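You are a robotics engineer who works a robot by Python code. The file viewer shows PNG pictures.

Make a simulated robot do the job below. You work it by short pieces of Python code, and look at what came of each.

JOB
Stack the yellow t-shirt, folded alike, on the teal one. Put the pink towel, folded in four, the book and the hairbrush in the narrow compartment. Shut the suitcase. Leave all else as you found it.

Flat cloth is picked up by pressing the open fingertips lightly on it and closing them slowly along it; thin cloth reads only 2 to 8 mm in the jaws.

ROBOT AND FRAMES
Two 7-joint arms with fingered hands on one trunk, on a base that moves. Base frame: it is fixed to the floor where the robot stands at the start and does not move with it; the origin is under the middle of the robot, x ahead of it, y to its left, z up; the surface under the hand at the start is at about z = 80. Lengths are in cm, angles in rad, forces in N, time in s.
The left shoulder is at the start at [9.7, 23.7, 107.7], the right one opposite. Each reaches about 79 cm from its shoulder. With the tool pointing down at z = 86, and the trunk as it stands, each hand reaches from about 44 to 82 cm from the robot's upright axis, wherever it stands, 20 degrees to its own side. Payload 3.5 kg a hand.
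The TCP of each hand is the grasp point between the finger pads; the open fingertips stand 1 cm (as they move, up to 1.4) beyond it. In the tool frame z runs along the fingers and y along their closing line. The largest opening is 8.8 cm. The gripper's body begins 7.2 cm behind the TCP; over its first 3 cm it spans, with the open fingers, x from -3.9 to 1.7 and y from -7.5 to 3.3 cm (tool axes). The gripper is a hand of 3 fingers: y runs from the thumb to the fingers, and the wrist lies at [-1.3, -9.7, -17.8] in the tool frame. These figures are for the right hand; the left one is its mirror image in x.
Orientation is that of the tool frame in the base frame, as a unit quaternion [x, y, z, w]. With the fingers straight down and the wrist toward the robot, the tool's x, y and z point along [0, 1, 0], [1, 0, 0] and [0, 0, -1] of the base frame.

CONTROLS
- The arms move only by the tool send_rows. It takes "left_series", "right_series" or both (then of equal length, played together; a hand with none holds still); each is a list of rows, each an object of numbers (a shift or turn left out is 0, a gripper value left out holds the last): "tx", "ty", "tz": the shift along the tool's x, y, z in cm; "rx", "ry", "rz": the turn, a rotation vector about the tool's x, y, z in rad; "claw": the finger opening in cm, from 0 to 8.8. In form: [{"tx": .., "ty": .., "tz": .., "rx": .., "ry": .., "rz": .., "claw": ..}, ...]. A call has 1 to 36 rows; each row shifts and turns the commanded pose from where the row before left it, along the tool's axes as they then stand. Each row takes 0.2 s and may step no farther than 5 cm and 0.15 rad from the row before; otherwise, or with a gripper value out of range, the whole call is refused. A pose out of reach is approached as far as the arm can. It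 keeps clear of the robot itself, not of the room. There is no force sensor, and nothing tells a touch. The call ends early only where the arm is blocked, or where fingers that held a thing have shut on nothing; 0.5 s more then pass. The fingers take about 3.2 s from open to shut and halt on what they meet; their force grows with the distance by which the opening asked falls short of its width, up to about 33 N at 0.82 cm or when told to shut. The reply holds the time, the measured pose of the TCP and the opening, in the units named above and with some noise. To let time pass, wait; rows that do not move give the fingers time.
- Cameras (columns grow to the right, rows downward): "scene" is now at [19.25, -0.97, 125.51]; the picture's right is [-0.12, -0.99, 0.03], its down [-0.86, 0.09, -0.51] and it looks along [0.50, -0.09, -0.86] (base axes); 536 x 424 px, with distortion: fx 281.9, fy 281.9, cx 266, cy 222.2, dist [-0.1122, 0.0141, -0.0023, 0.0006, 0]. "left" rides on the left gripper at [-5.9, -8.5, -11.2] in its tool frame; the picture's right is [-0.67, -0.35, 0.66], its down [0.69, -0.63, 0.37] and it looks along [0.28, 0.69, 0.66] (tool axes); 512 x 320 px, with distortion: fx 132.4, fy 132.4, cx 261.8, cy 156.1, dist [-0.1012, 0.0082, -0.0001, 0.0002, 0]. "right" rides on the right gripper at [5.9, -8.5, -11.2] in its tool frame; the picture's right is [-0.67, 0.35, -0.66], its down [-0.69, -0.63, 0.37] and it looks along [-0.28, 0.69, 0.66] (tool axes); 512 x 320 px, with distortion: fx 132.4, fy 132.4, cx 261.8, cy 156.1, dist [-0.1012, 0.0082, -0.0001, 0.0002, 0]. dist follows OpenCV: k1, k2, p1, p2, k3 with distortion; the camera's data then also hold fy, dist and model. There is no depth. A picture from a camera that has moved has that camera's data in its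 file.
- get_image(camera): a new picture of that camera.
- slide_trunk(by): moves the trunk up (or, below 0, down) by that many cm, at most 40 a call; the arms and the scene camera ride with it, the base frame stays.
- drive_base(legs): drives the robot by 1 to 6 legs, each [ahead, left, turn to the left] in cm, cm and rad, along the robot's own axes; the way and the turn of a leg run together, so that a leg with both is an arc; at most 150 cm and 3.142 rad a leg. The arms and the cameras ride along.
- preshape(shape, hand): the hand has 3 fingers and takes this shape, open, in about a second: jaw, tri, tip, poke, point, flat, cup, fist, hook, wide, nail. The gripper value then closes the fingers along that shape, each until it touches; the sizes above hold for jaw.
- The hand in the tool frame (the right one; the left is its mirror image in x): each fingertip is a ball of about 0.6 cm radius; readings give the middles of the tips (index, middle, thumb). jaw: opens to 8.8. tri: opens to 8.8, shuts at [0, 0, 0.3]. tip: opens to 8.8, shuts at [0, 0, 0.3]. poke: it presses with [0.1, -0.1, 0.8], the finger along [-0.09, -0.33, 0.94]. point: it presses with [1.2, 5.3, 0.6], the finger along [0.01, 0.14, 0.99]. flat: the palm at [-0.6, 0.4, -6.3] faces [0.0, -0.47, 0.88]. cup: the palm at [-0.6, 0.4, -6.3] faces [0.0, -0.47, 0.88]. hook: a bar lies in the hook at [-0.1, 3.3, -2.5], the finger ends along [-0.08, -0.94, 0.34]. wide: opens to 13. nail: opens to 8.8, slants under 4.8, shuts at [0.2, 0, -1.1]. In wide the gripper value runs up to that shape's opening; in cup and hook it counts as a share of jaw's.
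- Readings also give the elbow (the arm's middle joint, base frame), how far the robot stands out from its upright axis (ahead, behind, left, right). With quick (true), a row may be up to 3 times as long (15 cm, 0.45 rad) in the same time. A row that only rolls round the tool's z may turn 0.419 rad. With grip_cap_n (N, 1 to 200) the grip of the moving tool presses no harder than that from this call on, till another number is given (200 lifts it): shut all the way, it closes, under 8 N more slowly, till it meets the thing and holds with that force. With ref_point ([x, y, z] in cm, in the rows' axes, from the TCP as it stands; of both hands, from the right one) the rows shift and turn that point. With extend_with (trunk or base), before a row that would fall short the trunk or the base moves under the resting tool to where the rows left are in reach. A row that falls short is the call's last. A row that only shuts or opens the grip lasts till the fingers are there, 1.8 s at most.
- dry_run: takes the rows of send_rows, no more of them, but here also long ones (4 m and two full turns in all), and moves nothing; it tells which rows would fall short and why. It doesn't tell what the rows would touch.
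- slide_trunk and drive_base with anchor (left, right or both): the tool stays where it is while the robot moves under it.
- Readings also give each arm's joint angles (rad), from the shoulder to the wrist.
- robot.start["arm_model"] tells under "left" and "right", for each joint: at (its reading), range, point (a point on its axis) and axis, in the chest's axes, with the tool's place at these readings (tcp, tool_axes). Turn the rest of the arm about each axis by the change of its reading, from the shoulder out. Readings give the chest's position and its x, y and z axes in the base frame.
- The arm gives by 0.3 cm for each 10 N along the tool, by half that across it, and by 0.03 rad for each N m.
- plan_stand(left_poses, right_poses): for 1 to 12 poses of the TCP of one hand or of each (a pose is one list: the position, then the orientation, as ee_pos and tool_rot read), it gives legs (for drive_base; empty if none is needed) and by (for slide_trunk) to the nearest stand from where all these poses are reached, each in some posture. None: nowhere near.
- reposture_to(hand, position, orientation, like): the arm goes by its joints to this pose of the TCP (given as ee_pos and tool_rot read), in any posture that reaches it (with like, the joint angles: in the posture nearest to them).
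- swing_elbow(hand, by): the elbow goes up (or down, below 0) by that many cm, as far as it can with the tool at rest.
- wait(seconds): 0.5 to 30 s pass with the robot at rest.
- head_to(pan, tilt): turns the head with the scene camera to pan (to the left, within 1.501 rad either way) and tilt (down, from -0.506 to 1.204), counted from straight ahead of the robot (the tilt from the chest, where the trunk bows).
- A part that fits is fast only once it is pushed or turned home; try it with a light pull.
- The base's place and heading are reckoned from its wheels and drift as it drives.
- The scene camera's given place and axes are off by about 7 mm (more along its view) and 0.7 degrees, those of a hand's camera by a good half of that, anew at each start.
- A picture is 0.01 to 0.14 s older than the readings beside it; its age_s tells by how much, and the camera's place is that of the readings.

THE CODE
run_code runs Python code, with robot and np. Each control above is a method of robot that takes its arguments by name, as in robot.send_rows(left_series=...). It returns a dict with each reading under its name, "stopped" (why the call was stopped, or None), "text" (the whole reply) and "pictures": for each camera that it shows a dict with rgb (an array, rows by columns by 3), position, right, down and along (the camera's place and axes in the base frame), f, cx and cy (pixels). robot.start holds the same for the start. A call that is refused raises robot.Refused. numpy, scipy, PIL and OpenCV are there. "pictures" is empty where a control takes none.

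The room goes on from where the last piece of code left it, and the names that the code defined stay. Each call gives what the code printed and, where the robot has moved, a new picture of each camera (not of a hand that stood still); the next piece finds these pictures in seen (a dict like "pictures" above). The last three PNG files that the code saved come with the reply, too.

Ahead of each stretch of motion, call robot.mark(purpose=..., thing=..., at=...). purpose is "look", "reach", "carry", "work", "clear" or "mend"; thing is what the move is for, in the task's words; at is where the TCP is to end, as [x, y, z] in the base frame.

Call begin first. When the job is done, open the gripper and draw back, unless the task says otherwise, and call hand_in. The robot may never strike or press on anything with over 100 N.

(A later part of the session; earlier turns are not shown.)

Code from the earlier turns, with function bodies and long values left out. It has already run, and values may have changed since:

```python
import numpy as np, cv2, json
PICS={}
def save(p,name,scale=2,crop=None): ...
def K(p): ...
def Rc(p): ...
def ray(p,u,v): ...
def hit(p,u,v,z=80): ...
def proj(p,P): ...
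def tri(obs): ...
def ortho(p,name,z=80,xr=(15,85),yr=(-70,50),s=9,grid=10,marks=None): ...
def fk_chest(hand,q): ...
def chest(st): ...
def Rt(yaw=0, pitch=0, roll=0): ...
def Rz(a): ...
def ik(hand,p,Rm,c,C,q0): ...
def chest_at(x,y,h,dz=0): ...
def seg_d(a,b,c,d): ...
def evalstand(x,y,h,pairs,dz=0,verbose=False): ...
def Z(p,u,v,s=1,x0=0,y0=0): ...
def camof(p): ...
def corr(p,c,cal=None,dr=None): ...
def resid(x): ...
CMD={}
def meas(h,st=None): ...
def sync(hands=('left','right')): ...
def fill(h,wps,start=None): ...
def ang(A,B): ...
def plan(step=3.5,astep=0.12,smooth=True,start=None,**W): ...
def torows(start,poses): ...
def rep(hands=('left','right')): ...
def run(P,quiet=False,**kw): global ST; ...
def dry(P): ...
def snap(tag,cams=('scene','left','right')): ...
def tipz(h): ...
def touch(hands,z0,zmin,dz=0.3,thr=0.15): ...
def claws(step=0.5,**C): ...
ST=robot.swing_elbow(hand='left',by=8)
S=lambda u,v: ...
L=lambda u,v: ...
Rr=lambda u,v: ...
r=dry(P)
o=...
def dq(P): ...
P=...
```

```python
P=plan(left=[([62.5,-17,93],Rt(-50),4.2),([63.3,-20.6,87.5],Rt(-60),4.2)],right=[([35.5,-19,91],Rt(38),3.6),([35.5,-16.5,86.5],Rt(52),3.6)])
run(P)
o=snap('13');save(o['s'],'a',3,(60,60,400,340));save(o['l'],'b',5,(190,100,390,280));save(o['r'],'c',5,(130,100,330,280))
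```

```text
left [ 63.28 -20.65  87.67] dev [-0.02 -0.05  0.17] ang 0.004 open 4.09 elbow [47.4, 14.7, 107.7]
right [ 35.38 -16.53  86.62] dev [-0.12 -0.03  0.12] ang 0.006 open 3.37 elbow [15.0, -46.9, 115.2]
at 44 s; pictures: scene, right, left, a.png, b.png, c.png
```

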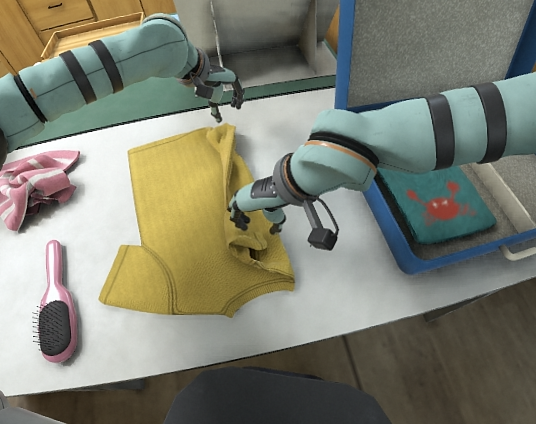

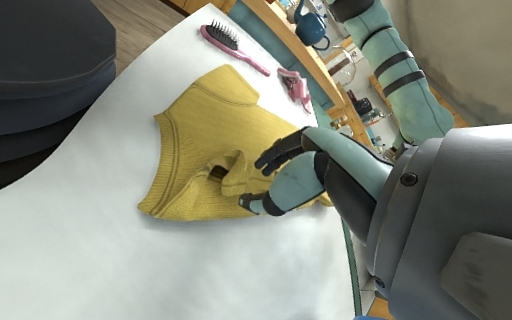

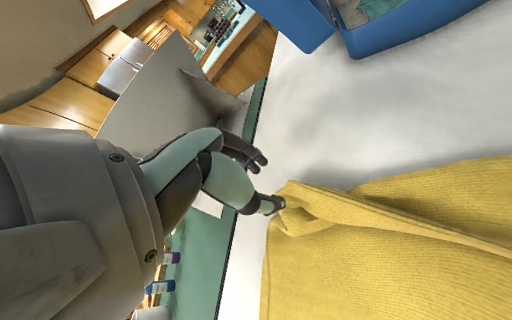

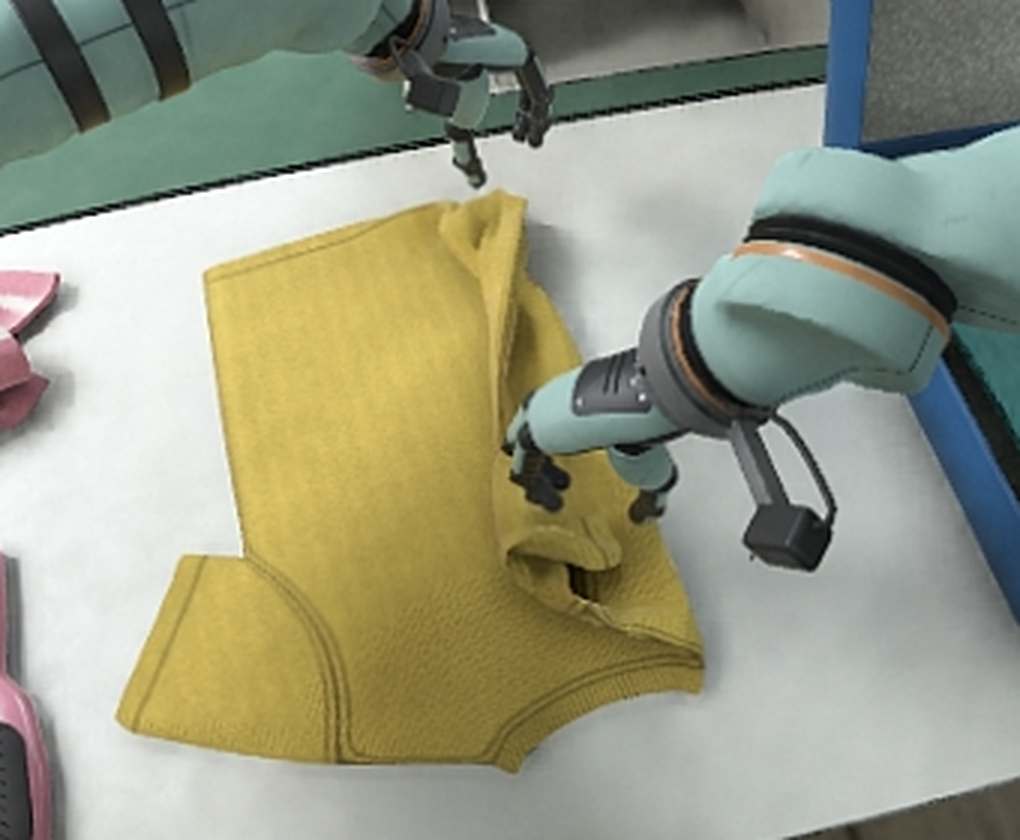

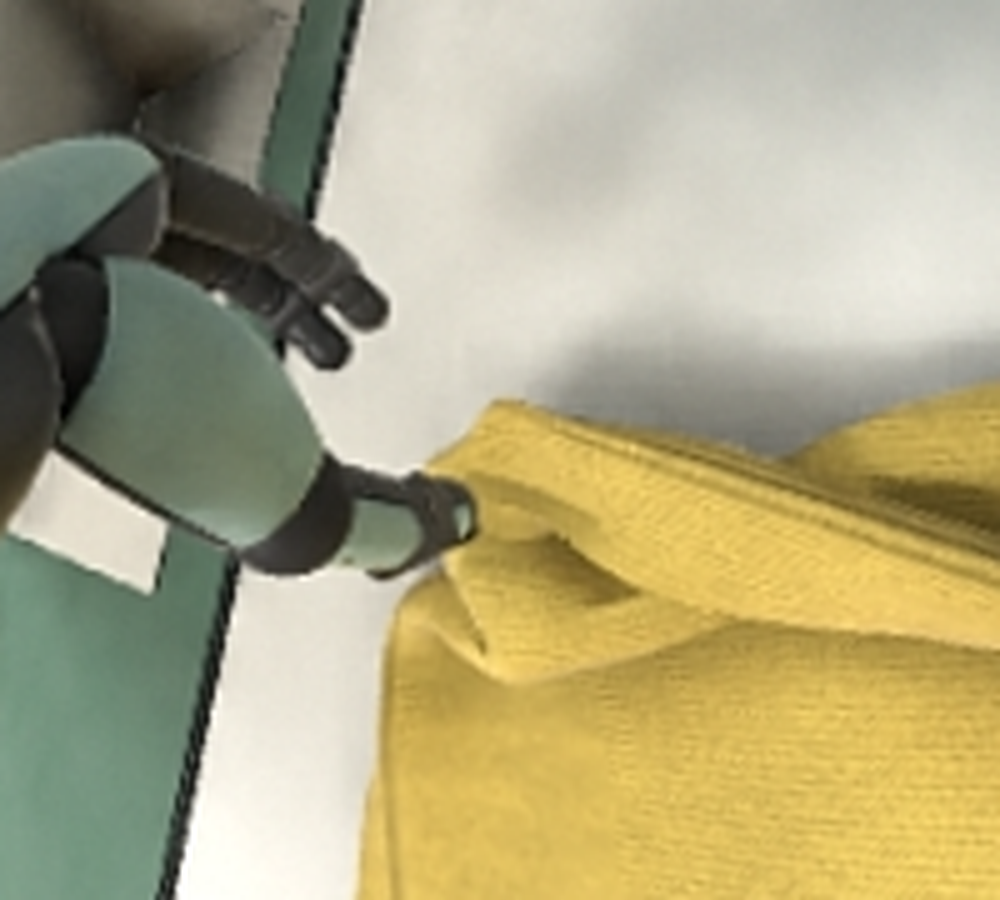

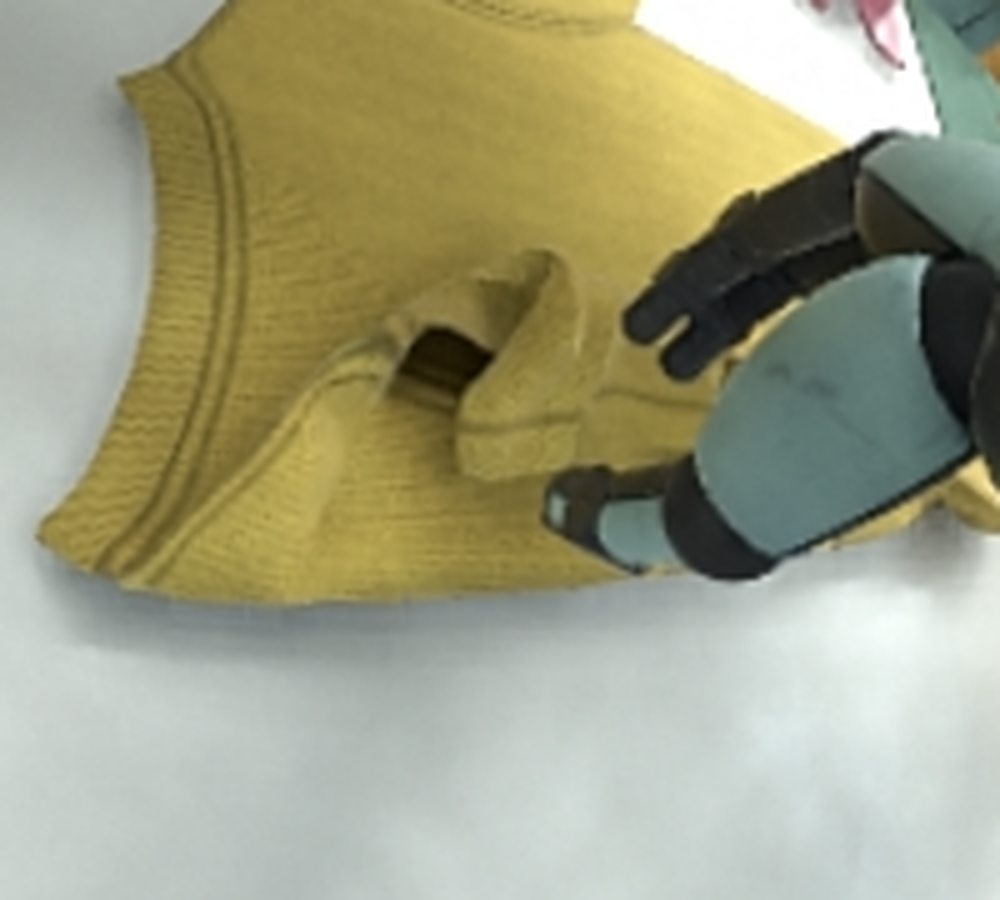

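```python
s12,l12,r12=PICS['s12'],PICS['l12'],PICS['r12']
S=lambda u,v:Z(s12,u,v,6,180,110);L=lambda u,v:Z(l12,u,v,6,300,100);Rr=lambda u,v:Z(r12,u,v,7,90,60)
L2=lambda u,v:Z(o['l'],u,v,5,190,100);R2=lambda u,v:Z(o['r'],u,v,5,130,100)
for n,ob in dict(hem1=[S(333,97),L(290,122),Rr(998,235),L2(497,402)],hem3=[S(163,150),L(175,258),Rr(880,122),L2(510,685)],
 slv=[S(515,825),Rr(385,678),R2(465,475)],slvseam=[S(492,830),Rr(322,657),R2(458,430)],slv2=[S(470,730),Rr(455,585),R2(573,462)],zf=[S(297,805),Rr(225,437),R2(545,255)],sh=[S(413,825),Rr(283,578),R2(495,355)],seam=[S(470,895),Rr(238,700),R2(385,395)],col=[S(683,1085),Rr(160,1035),R2(38,535)]).items():
    X,e=tri(ob);print(n,np.round(X,1),e)
```

```text
hem1 [ 62.2 -21.4  84. ] [0.5, 0.8, 1.0, 1.0]
hem3 [ 63.  -14.8  83.4] [0.9, 1.2, 0.2, 2.6]
slv [ 34.2 -17.   80.7] [0.5, 1.4, 2.1]
slvseam [ 33.3 -16.1  82.4] [0.9, 1.8, 2.8]
slv2 [ 36.9 -16.8  81.8] [0.8, 1.4, 2.2]
zf [ 36.  -11.1  83. ] [0.5, 1.6, 1.5]
sh [ 34.5 -14.1  82.2] [0.6, 1.4, 1.6]
seam [ 32.  -15.   81.2] [2.3, 2.0, 2.8]
col [ 25.  -18.2  80.9] [0.5, 1.2, 2.7]
at 44 s; pictures: none, as the robot has not moved
```

```python
run(plan(step=1.5,left=[([63.3,-20.7,83.0],)],right=[([34.3,-16.4,84],),][:0]+[([34.3,-16.4,81.7],)]))
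o=snap('14',('left','right'));save(o['l'],'b',5,(190,100,390,280));save(o['r'],'c',5,(130,100,330,280))
```

```text
left [ 63.24 -20.7   83.13] dev [-0.06  0.    0.13] ang 0.004 open 4.09 elbow [47.3, 14.4, 105.2]
right [ 34.16 -16.4   81.89] dev [-0.14  0.    0.19] ang 0.006 open 3.43 elbow [15.8, -46.6, 113.1]
at 45 s; pictures: scene, right, left, b.png, c.png
```

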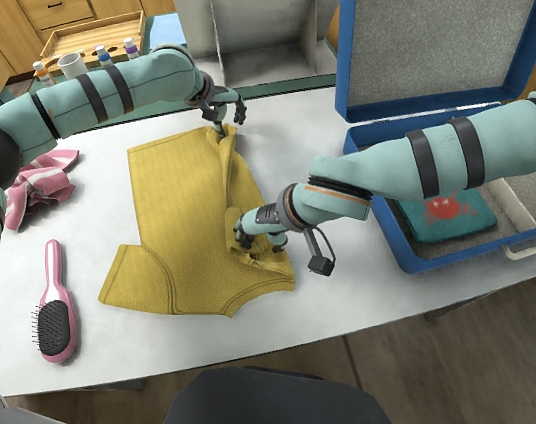

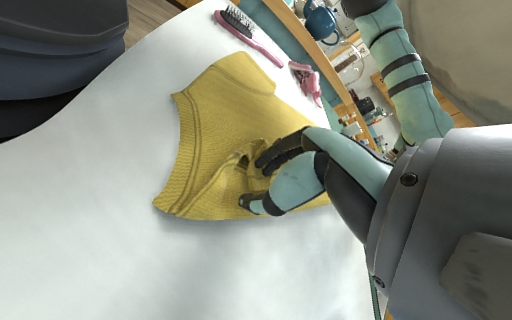

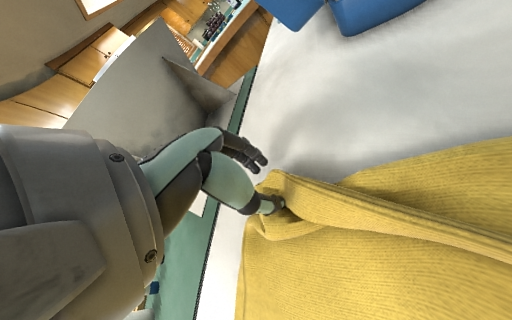

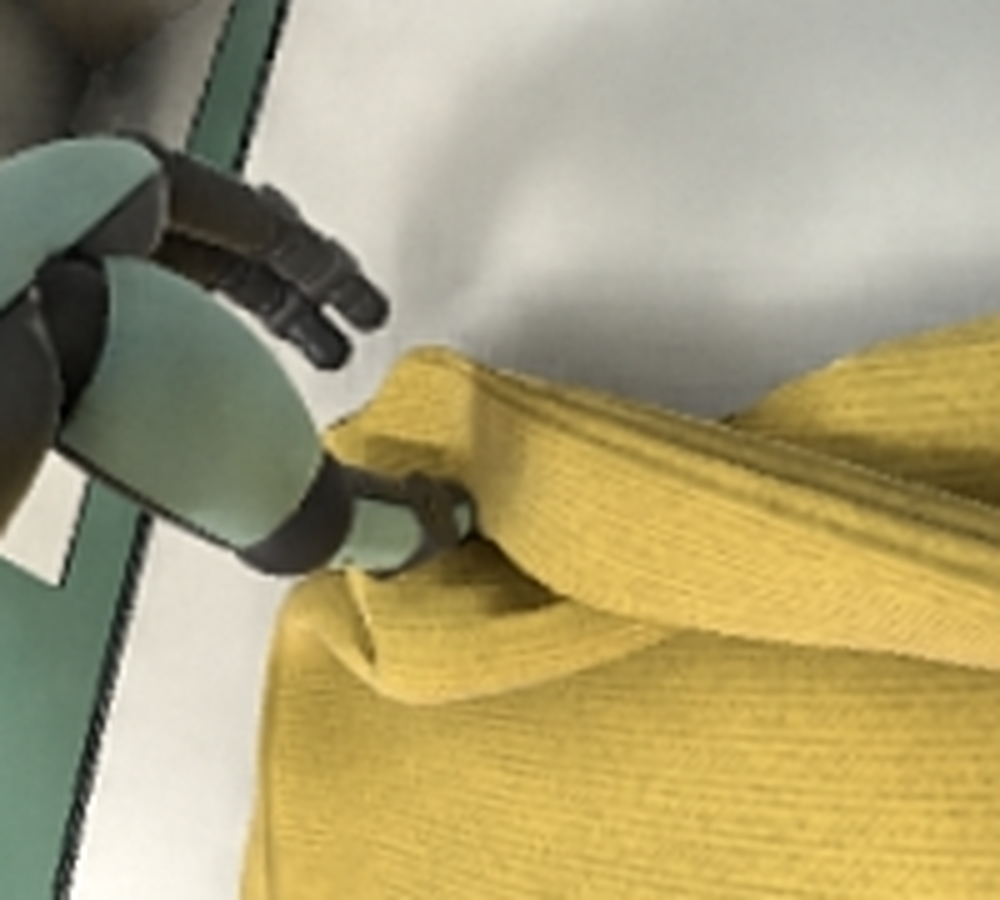

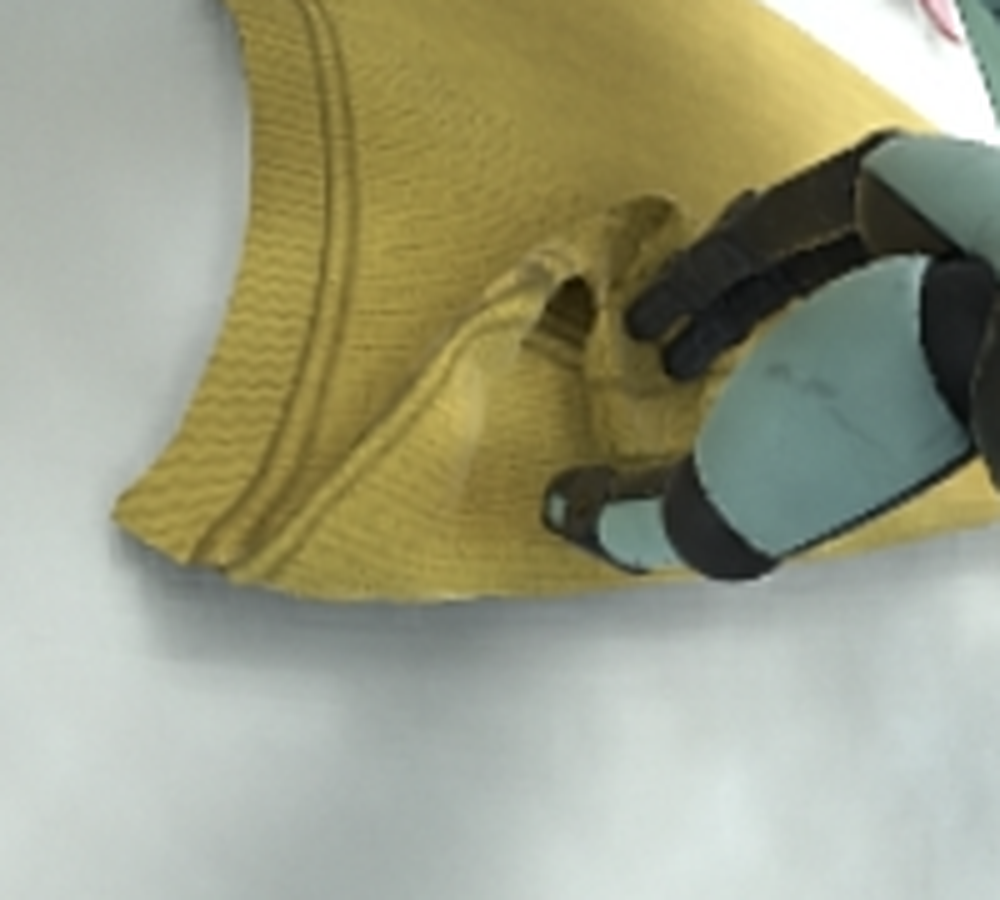

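```python
run(plan(step=1.5,left=[([63.3,-20.7,82.7],)],right=[([34.5,-16.4,81.5],)]),quiet=True)
run(claws(left=0,right=0))
o=snap('15',('left','right'));save(o['l'],'b',5,(190,100,390,280));save(o['r'],'c',5,(130,100,330,280))
```

```text
left [ 63.21 -20.72  82.85] dev [-0.09 -0.02  0.15] ang 0.004 open 0.34 elbow [47.3, 14.4, 105.1]
right [ 34.42 -16.48  81.68] dev [-0.08 -0.08  0.18] ang 0.006 open 0.42 elbow [16.0, -46.3, 113.6]
at 50 s; pictures: scene, right, left, b.png, c.png
```

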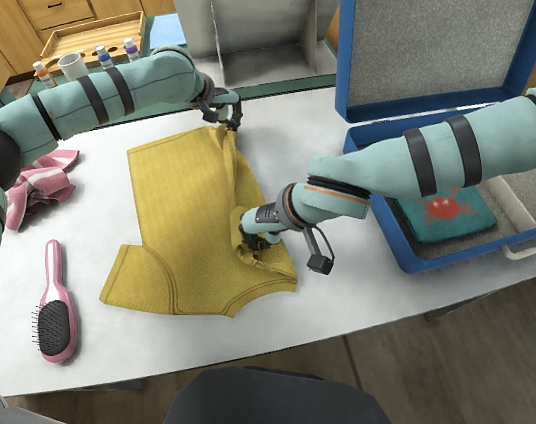

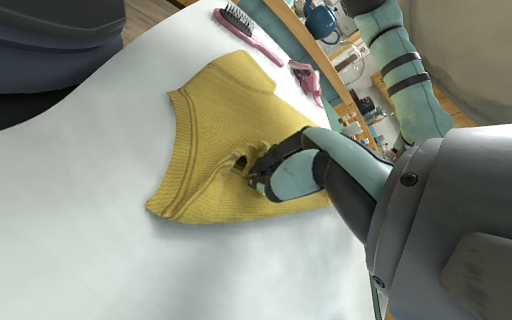

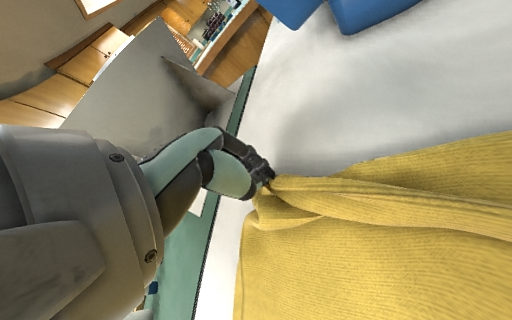

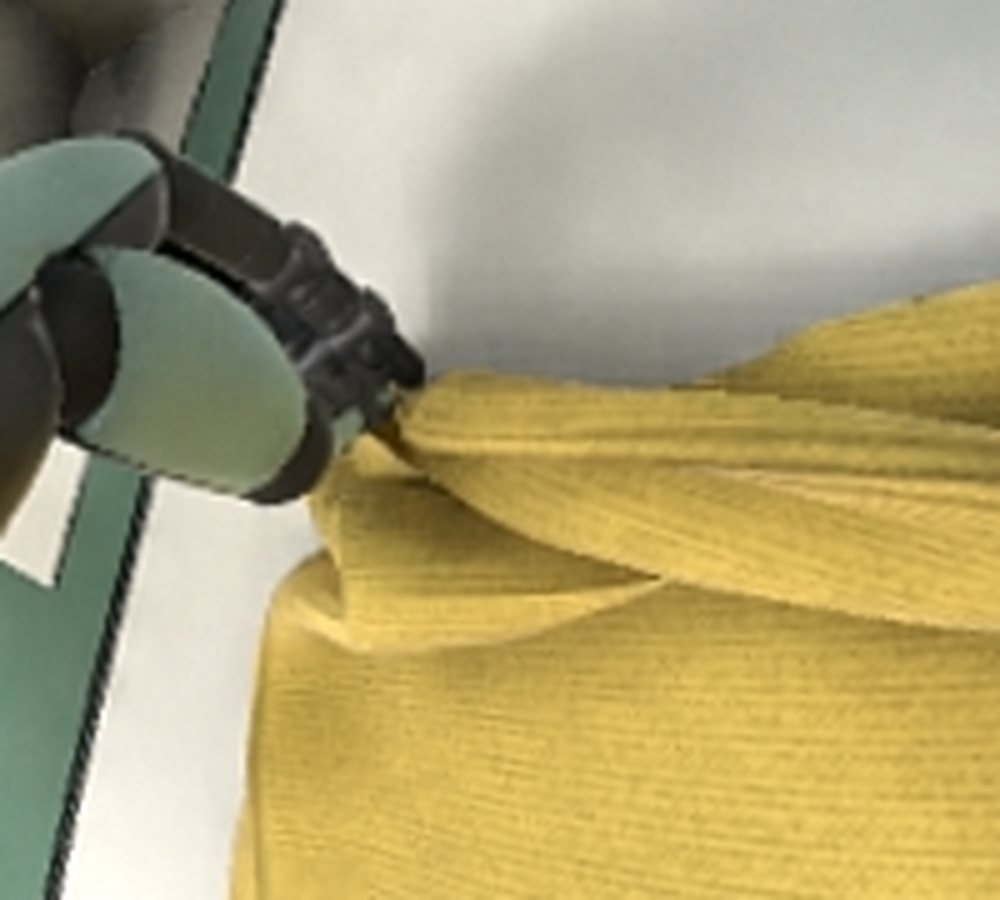

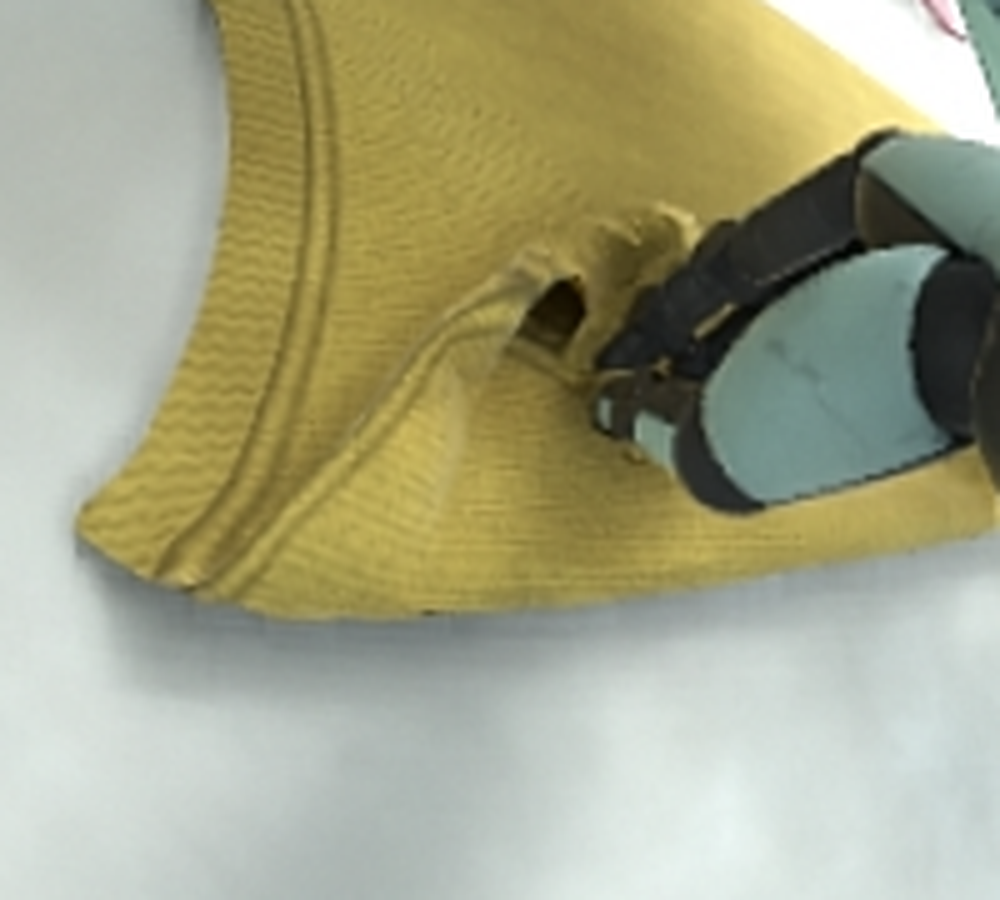

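```python
run(plan(step=1.8,left=[([65,-22,85.5],),([67,-23.5,86.8],)],right=[([35,-17.5,88],),([36,-22,94.5],)]))
o=snap('16');save(o['s'],'a',3,(60,60,400,340));save(o['l'],'b',3,(150,60,512,320));save(o['r'],'c',3,(60,60,400,300))
```

```text
left [ 66.83 -23.49  86.95] dev [-0.17  0.01  0.15] ang 0.003 open 0.17 elbow [47.2, 9.9, 106.4]
right [ 35.89 -22.03  94.66] dev [-0.11 -0.03  0.16] ang 0.003 open 0.28 elbow [10.8, -34.6, 133.3]
at 57 s; pictures: scene, right, left, a.png, b.png, c.png
```

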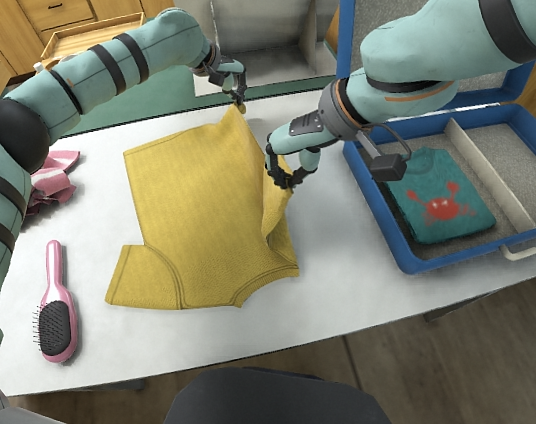

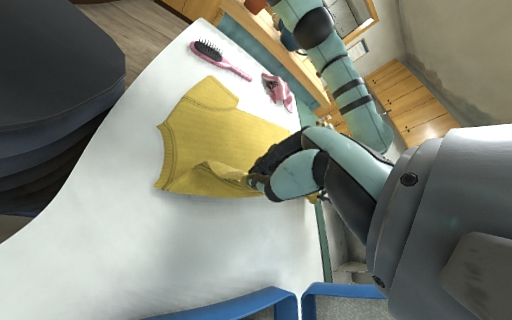

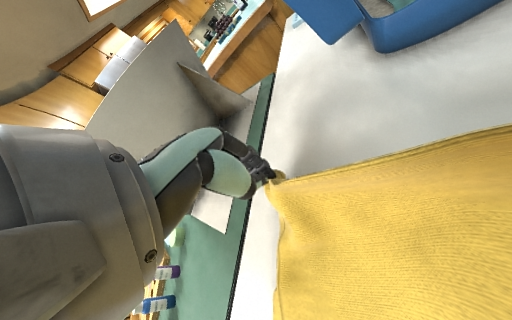

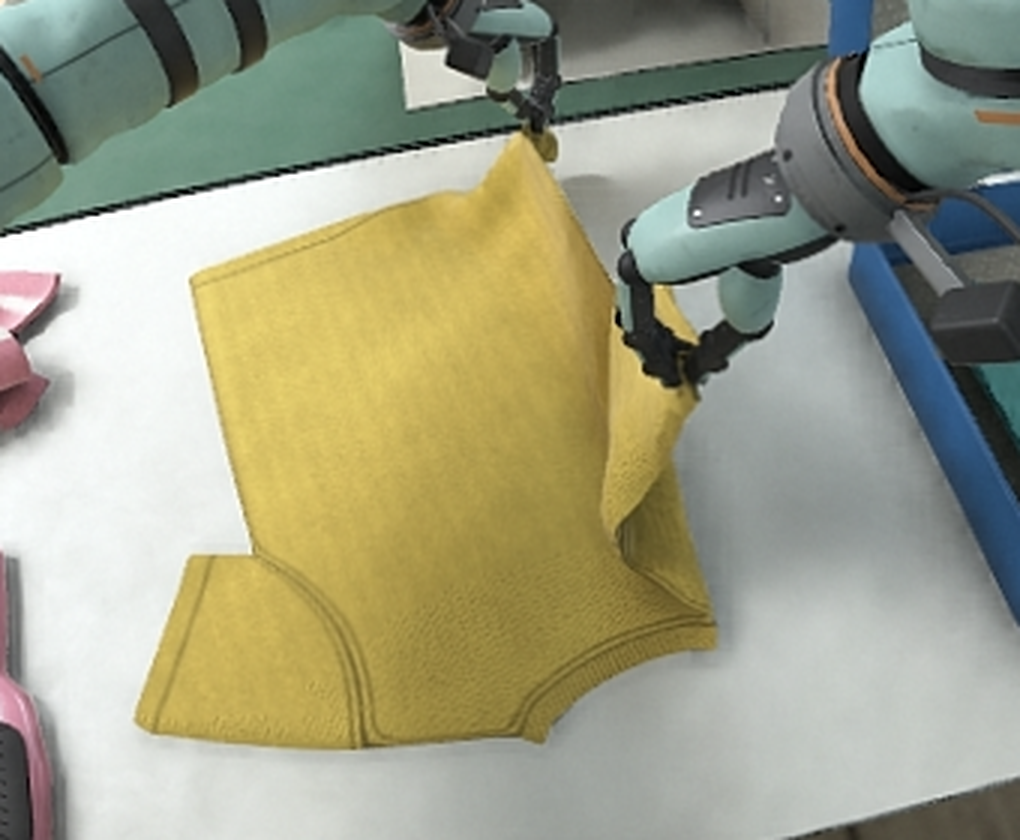

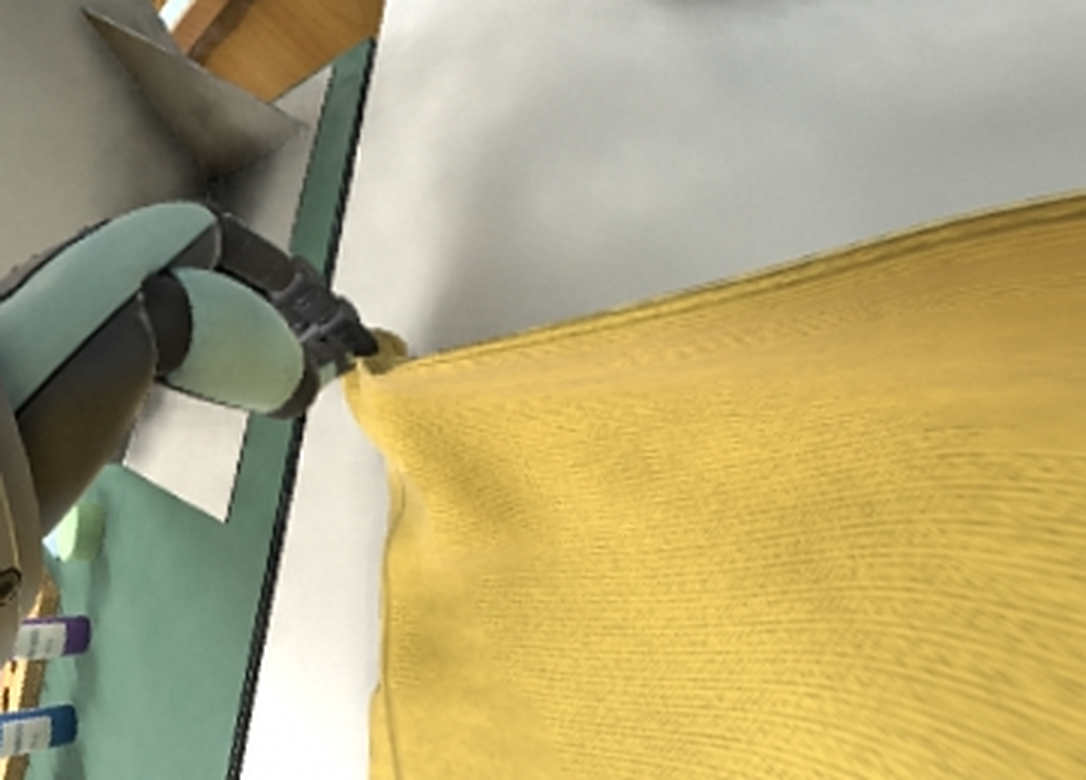

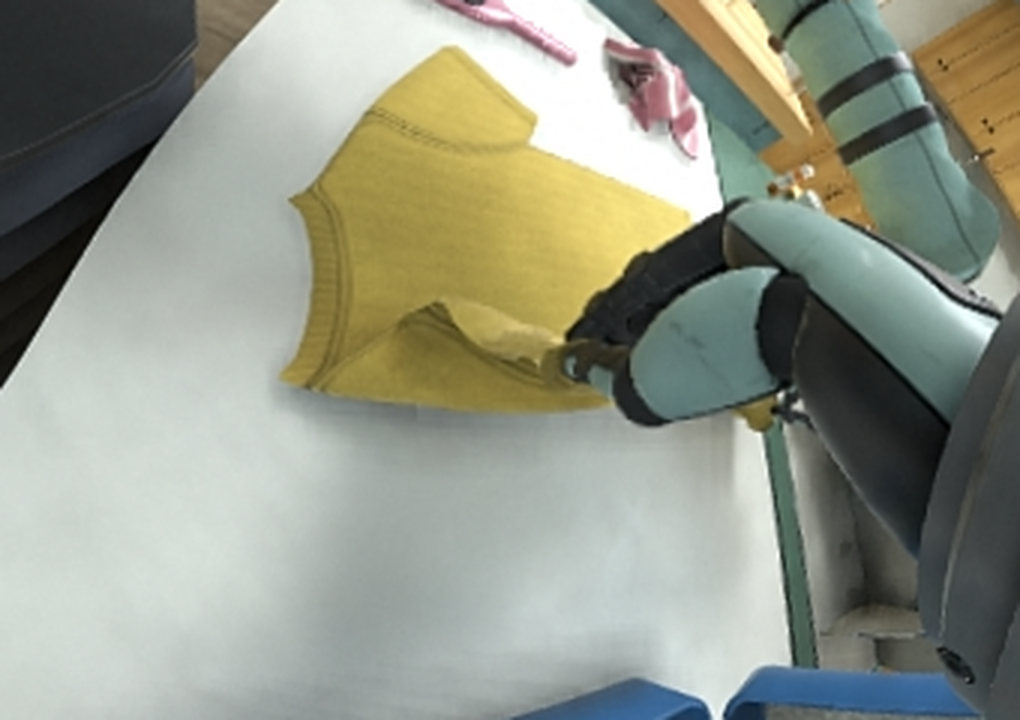

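```python
ortho(o['s'],'a',z=80.4,xr=(15,80),yr=(-45,25),s=14,grid=5)
print(ST['right_joint angles'],ST['left_joint angles'])
```

```text
[2.721, 0.555, -2.492, 1.939, -2.272, -0.438, -1.618] [1.541, 0.838, -1.187, 1.084, 1.742, -1.038, 0.349]
at 57 s; pictures: a.png
```

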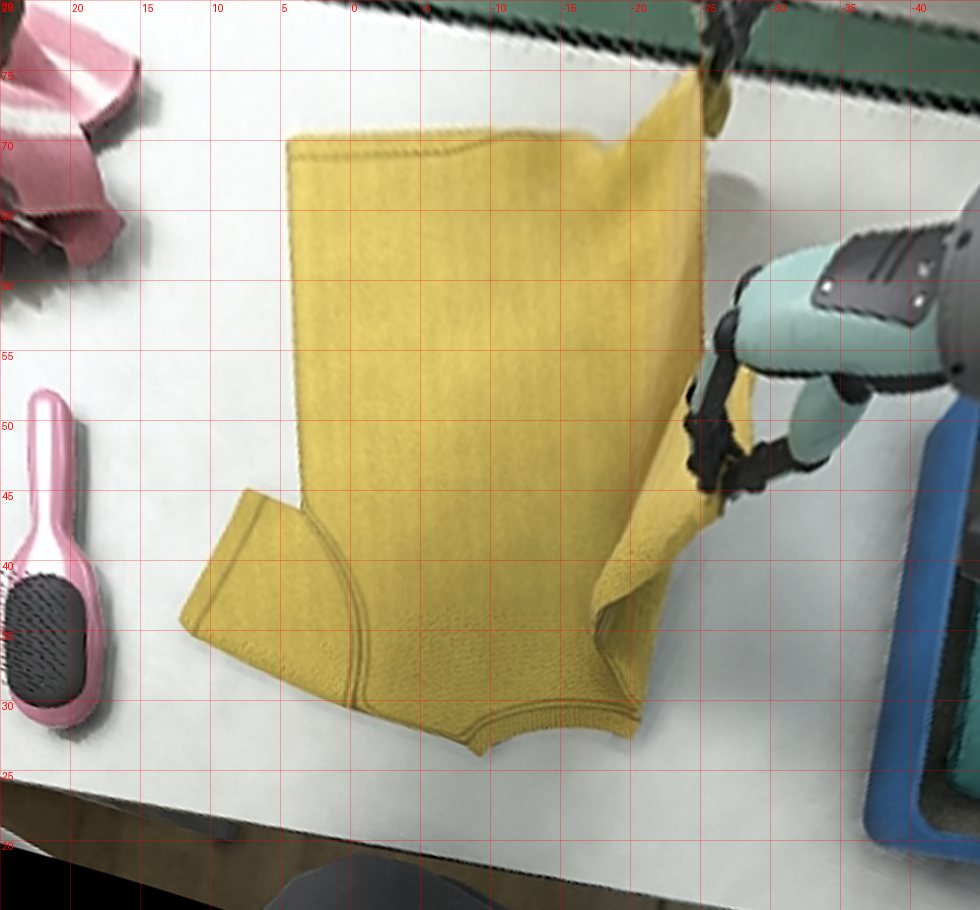

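```python
for pt,yw in ((-20,45),(-10,45),(0,40),(-10,30)):
    P=plan(step=2,left=[([66.5,-25.8,84.5],Rt(-60)),([66.4,-21,86.2],Rt(-62,8)),([66.3,-17.5,85.2],Rt(-65,18)),([66.3,-15.2,82.6],Rt(-68,25))],
     right=[([37,-31,90],Rt(45)),([37.3,-22,95.5],Rt(45)),([37.5,-13,91.5],Rt(yw,pt/2)),([37.5,-7.5,83],Rt(yw,pt))])
    print(pt,yw,dq(P))
```

```text
-20 45 right hand would fall short: row 16, 18, 19, 20, 21 (row 16: the arm would meet the robot's body; short by 0.9 cm and 0.017 rad; another posture of the arm reaches the last pose; with extend_with the robot looks for a place from which the rows are in reach)
-10 45 right hand would fall short: row 18, 20, 21 (row 18: the arm would meet the robot's body; short by 1.8 cm and 0.017 rad; another posture of the arm reaches the last pose; with extend_with the robot looks for a place from which the rows are in reach)
0 40 every row is in reach
-10 30 right hand would fall short: row 17, 18, 19, 20, 21 (row 17: the arm would meet the robot's body; short by 1.3 cm and 0.017 rad; another posture of the arm reaches the last pose; with extend_with the robot looks for a place from which the rows are in reach)
at 57 s; pictures: scene
```

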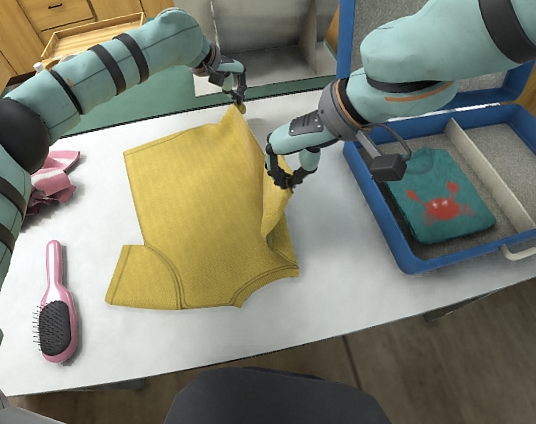

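```python
robot.mark(purpose="work",thing="yellow t-shirt",at=[37.5,-7.5,83])
P=plan(step=2,left=[([66.5,-25.8,84.5],Rt(-60)),([66.4,-21,86.2],Rt(-62,8)),([66.3,-17.5,85.2],Rt(-65,18)),([66.3,-15.6,83.2],Rt(-68,25))],
     right=[([37,-31,90],Rt(45)),([37.3,-22,95.5],Rt(45)),([37.5,-13.5,91.5],Rt(40)),([37.5,-8.5,84],Rt(40))])
run(P)
o=snap('17');save(o['s'],'a',3,(60,60,400,340));save(o['l'],'b',3,(150,60,512,320));save(o['r'],'c',3,(60,60,400,300))
```

```text
left [ 66.21 -15.57  83.32] dev [-0.09  0.03  0.12] ang 0.004 open 0.14 elbow [44.9, 23.4, 100.9]
right [37.37 -8.42 84.14] dev [-0.13  0.08  0.14] ang 0.002 open 0.28 elbow [19.6, -31.4, 123.6]
at 62 s; pictures: scene, right, left, a.png, b.png, c.png
```

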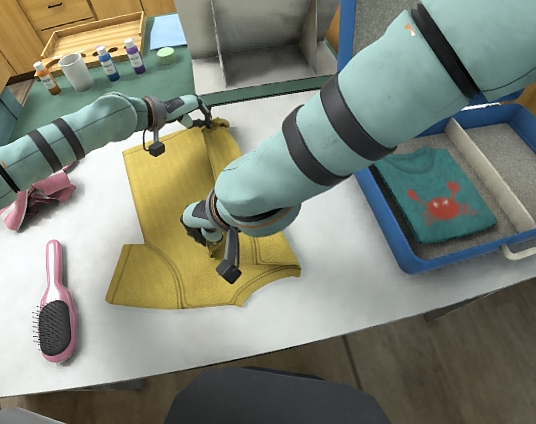

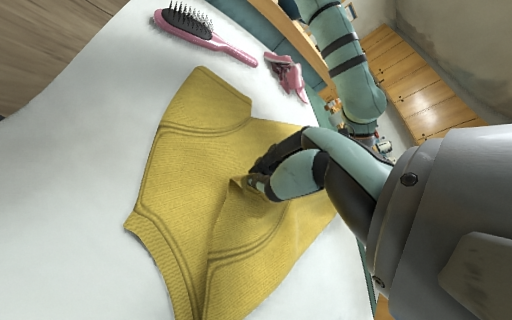

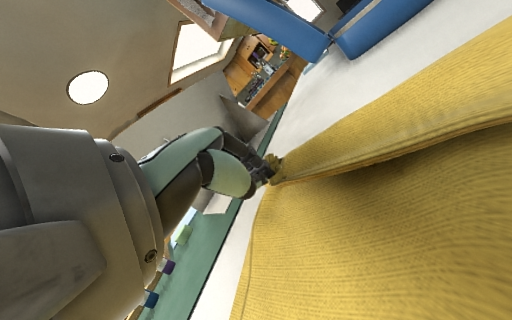

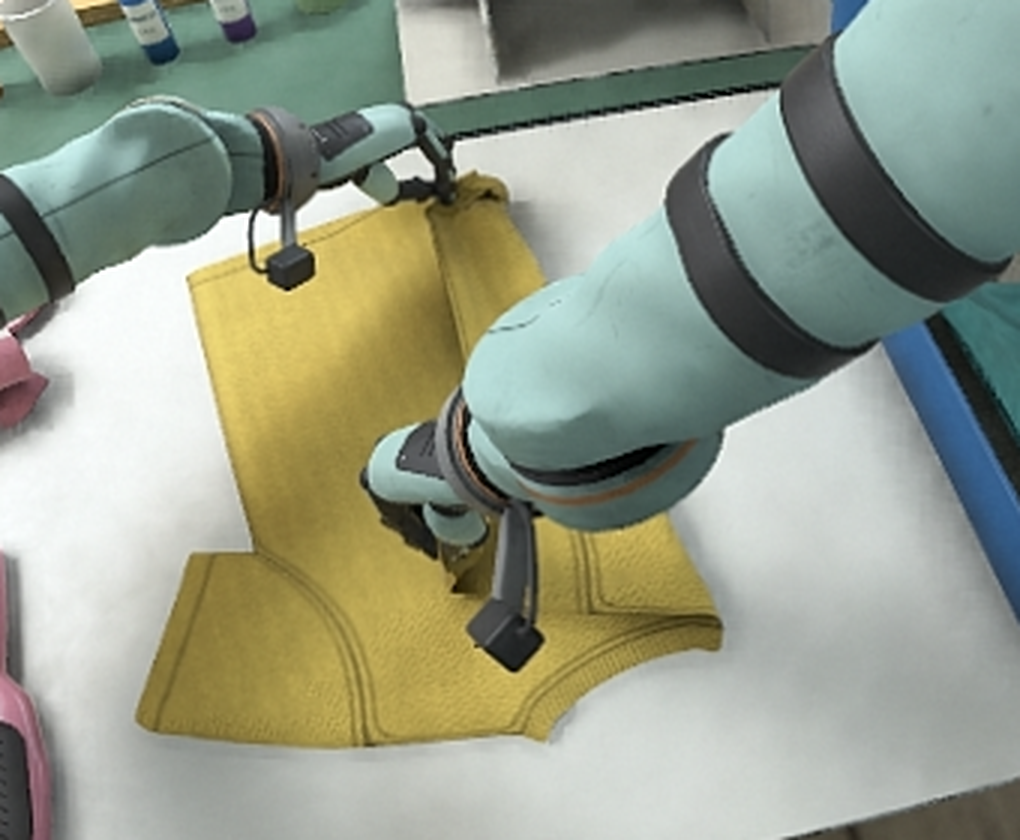

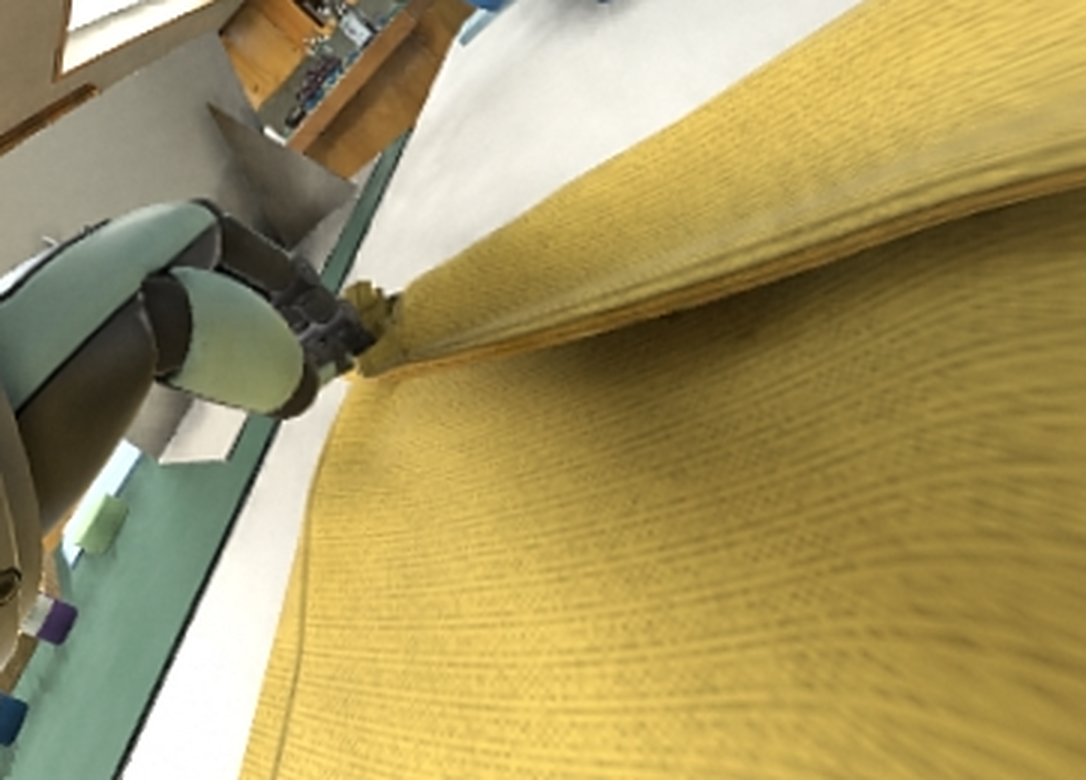

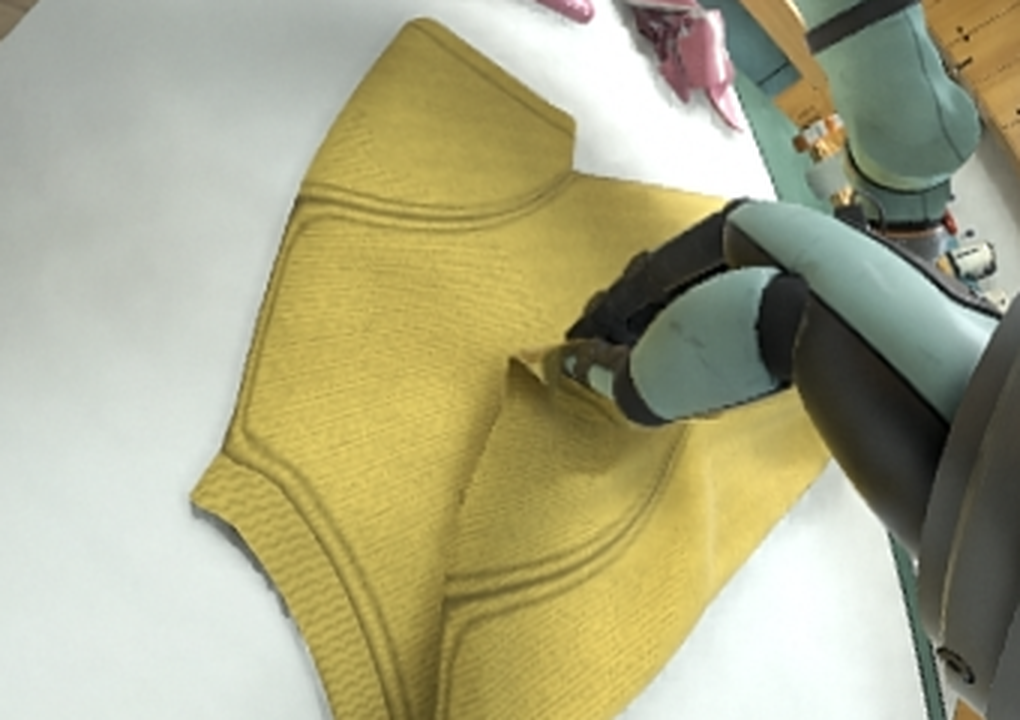

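```python
run(plan(step=1.5,left=[([66.6,-14.8,82.6],)],right=[([37.5,-7.3,82.5],)]),quiet=True)
robot.mark(purpose="clear",thing="yellow t-shirt",at=[37.5,-6,87])
run(claws(step=1,left=2.6,right=3),quiet=True)
run(plan(step=2,left=[([66.6,-13,87.5],Rt(-68,15))],right=[([37.5,-6.5,87],)]))
o=snap('18');save(o['s'],'a',3,(60,60,400,340));save(o['l'],'b',3,(150,60,512,320));save(o['r'],'c',3,(60,60,400,300))
```

```text
left [ 66.45 -12.97  87.63] dev [-0.15  0.03  0.13] ang 0.007 open 2.44 elbow [45.4, 24.0, 105.2]
right [37.4  -6.51 87.05] dev [-0.1  -0.01  0.05] ang 0.002 open 2.95 elbow [18.3, -28.6, 126.5]
at 66 s; pictures: scene, right, left, a.png, b.png, c.png
```

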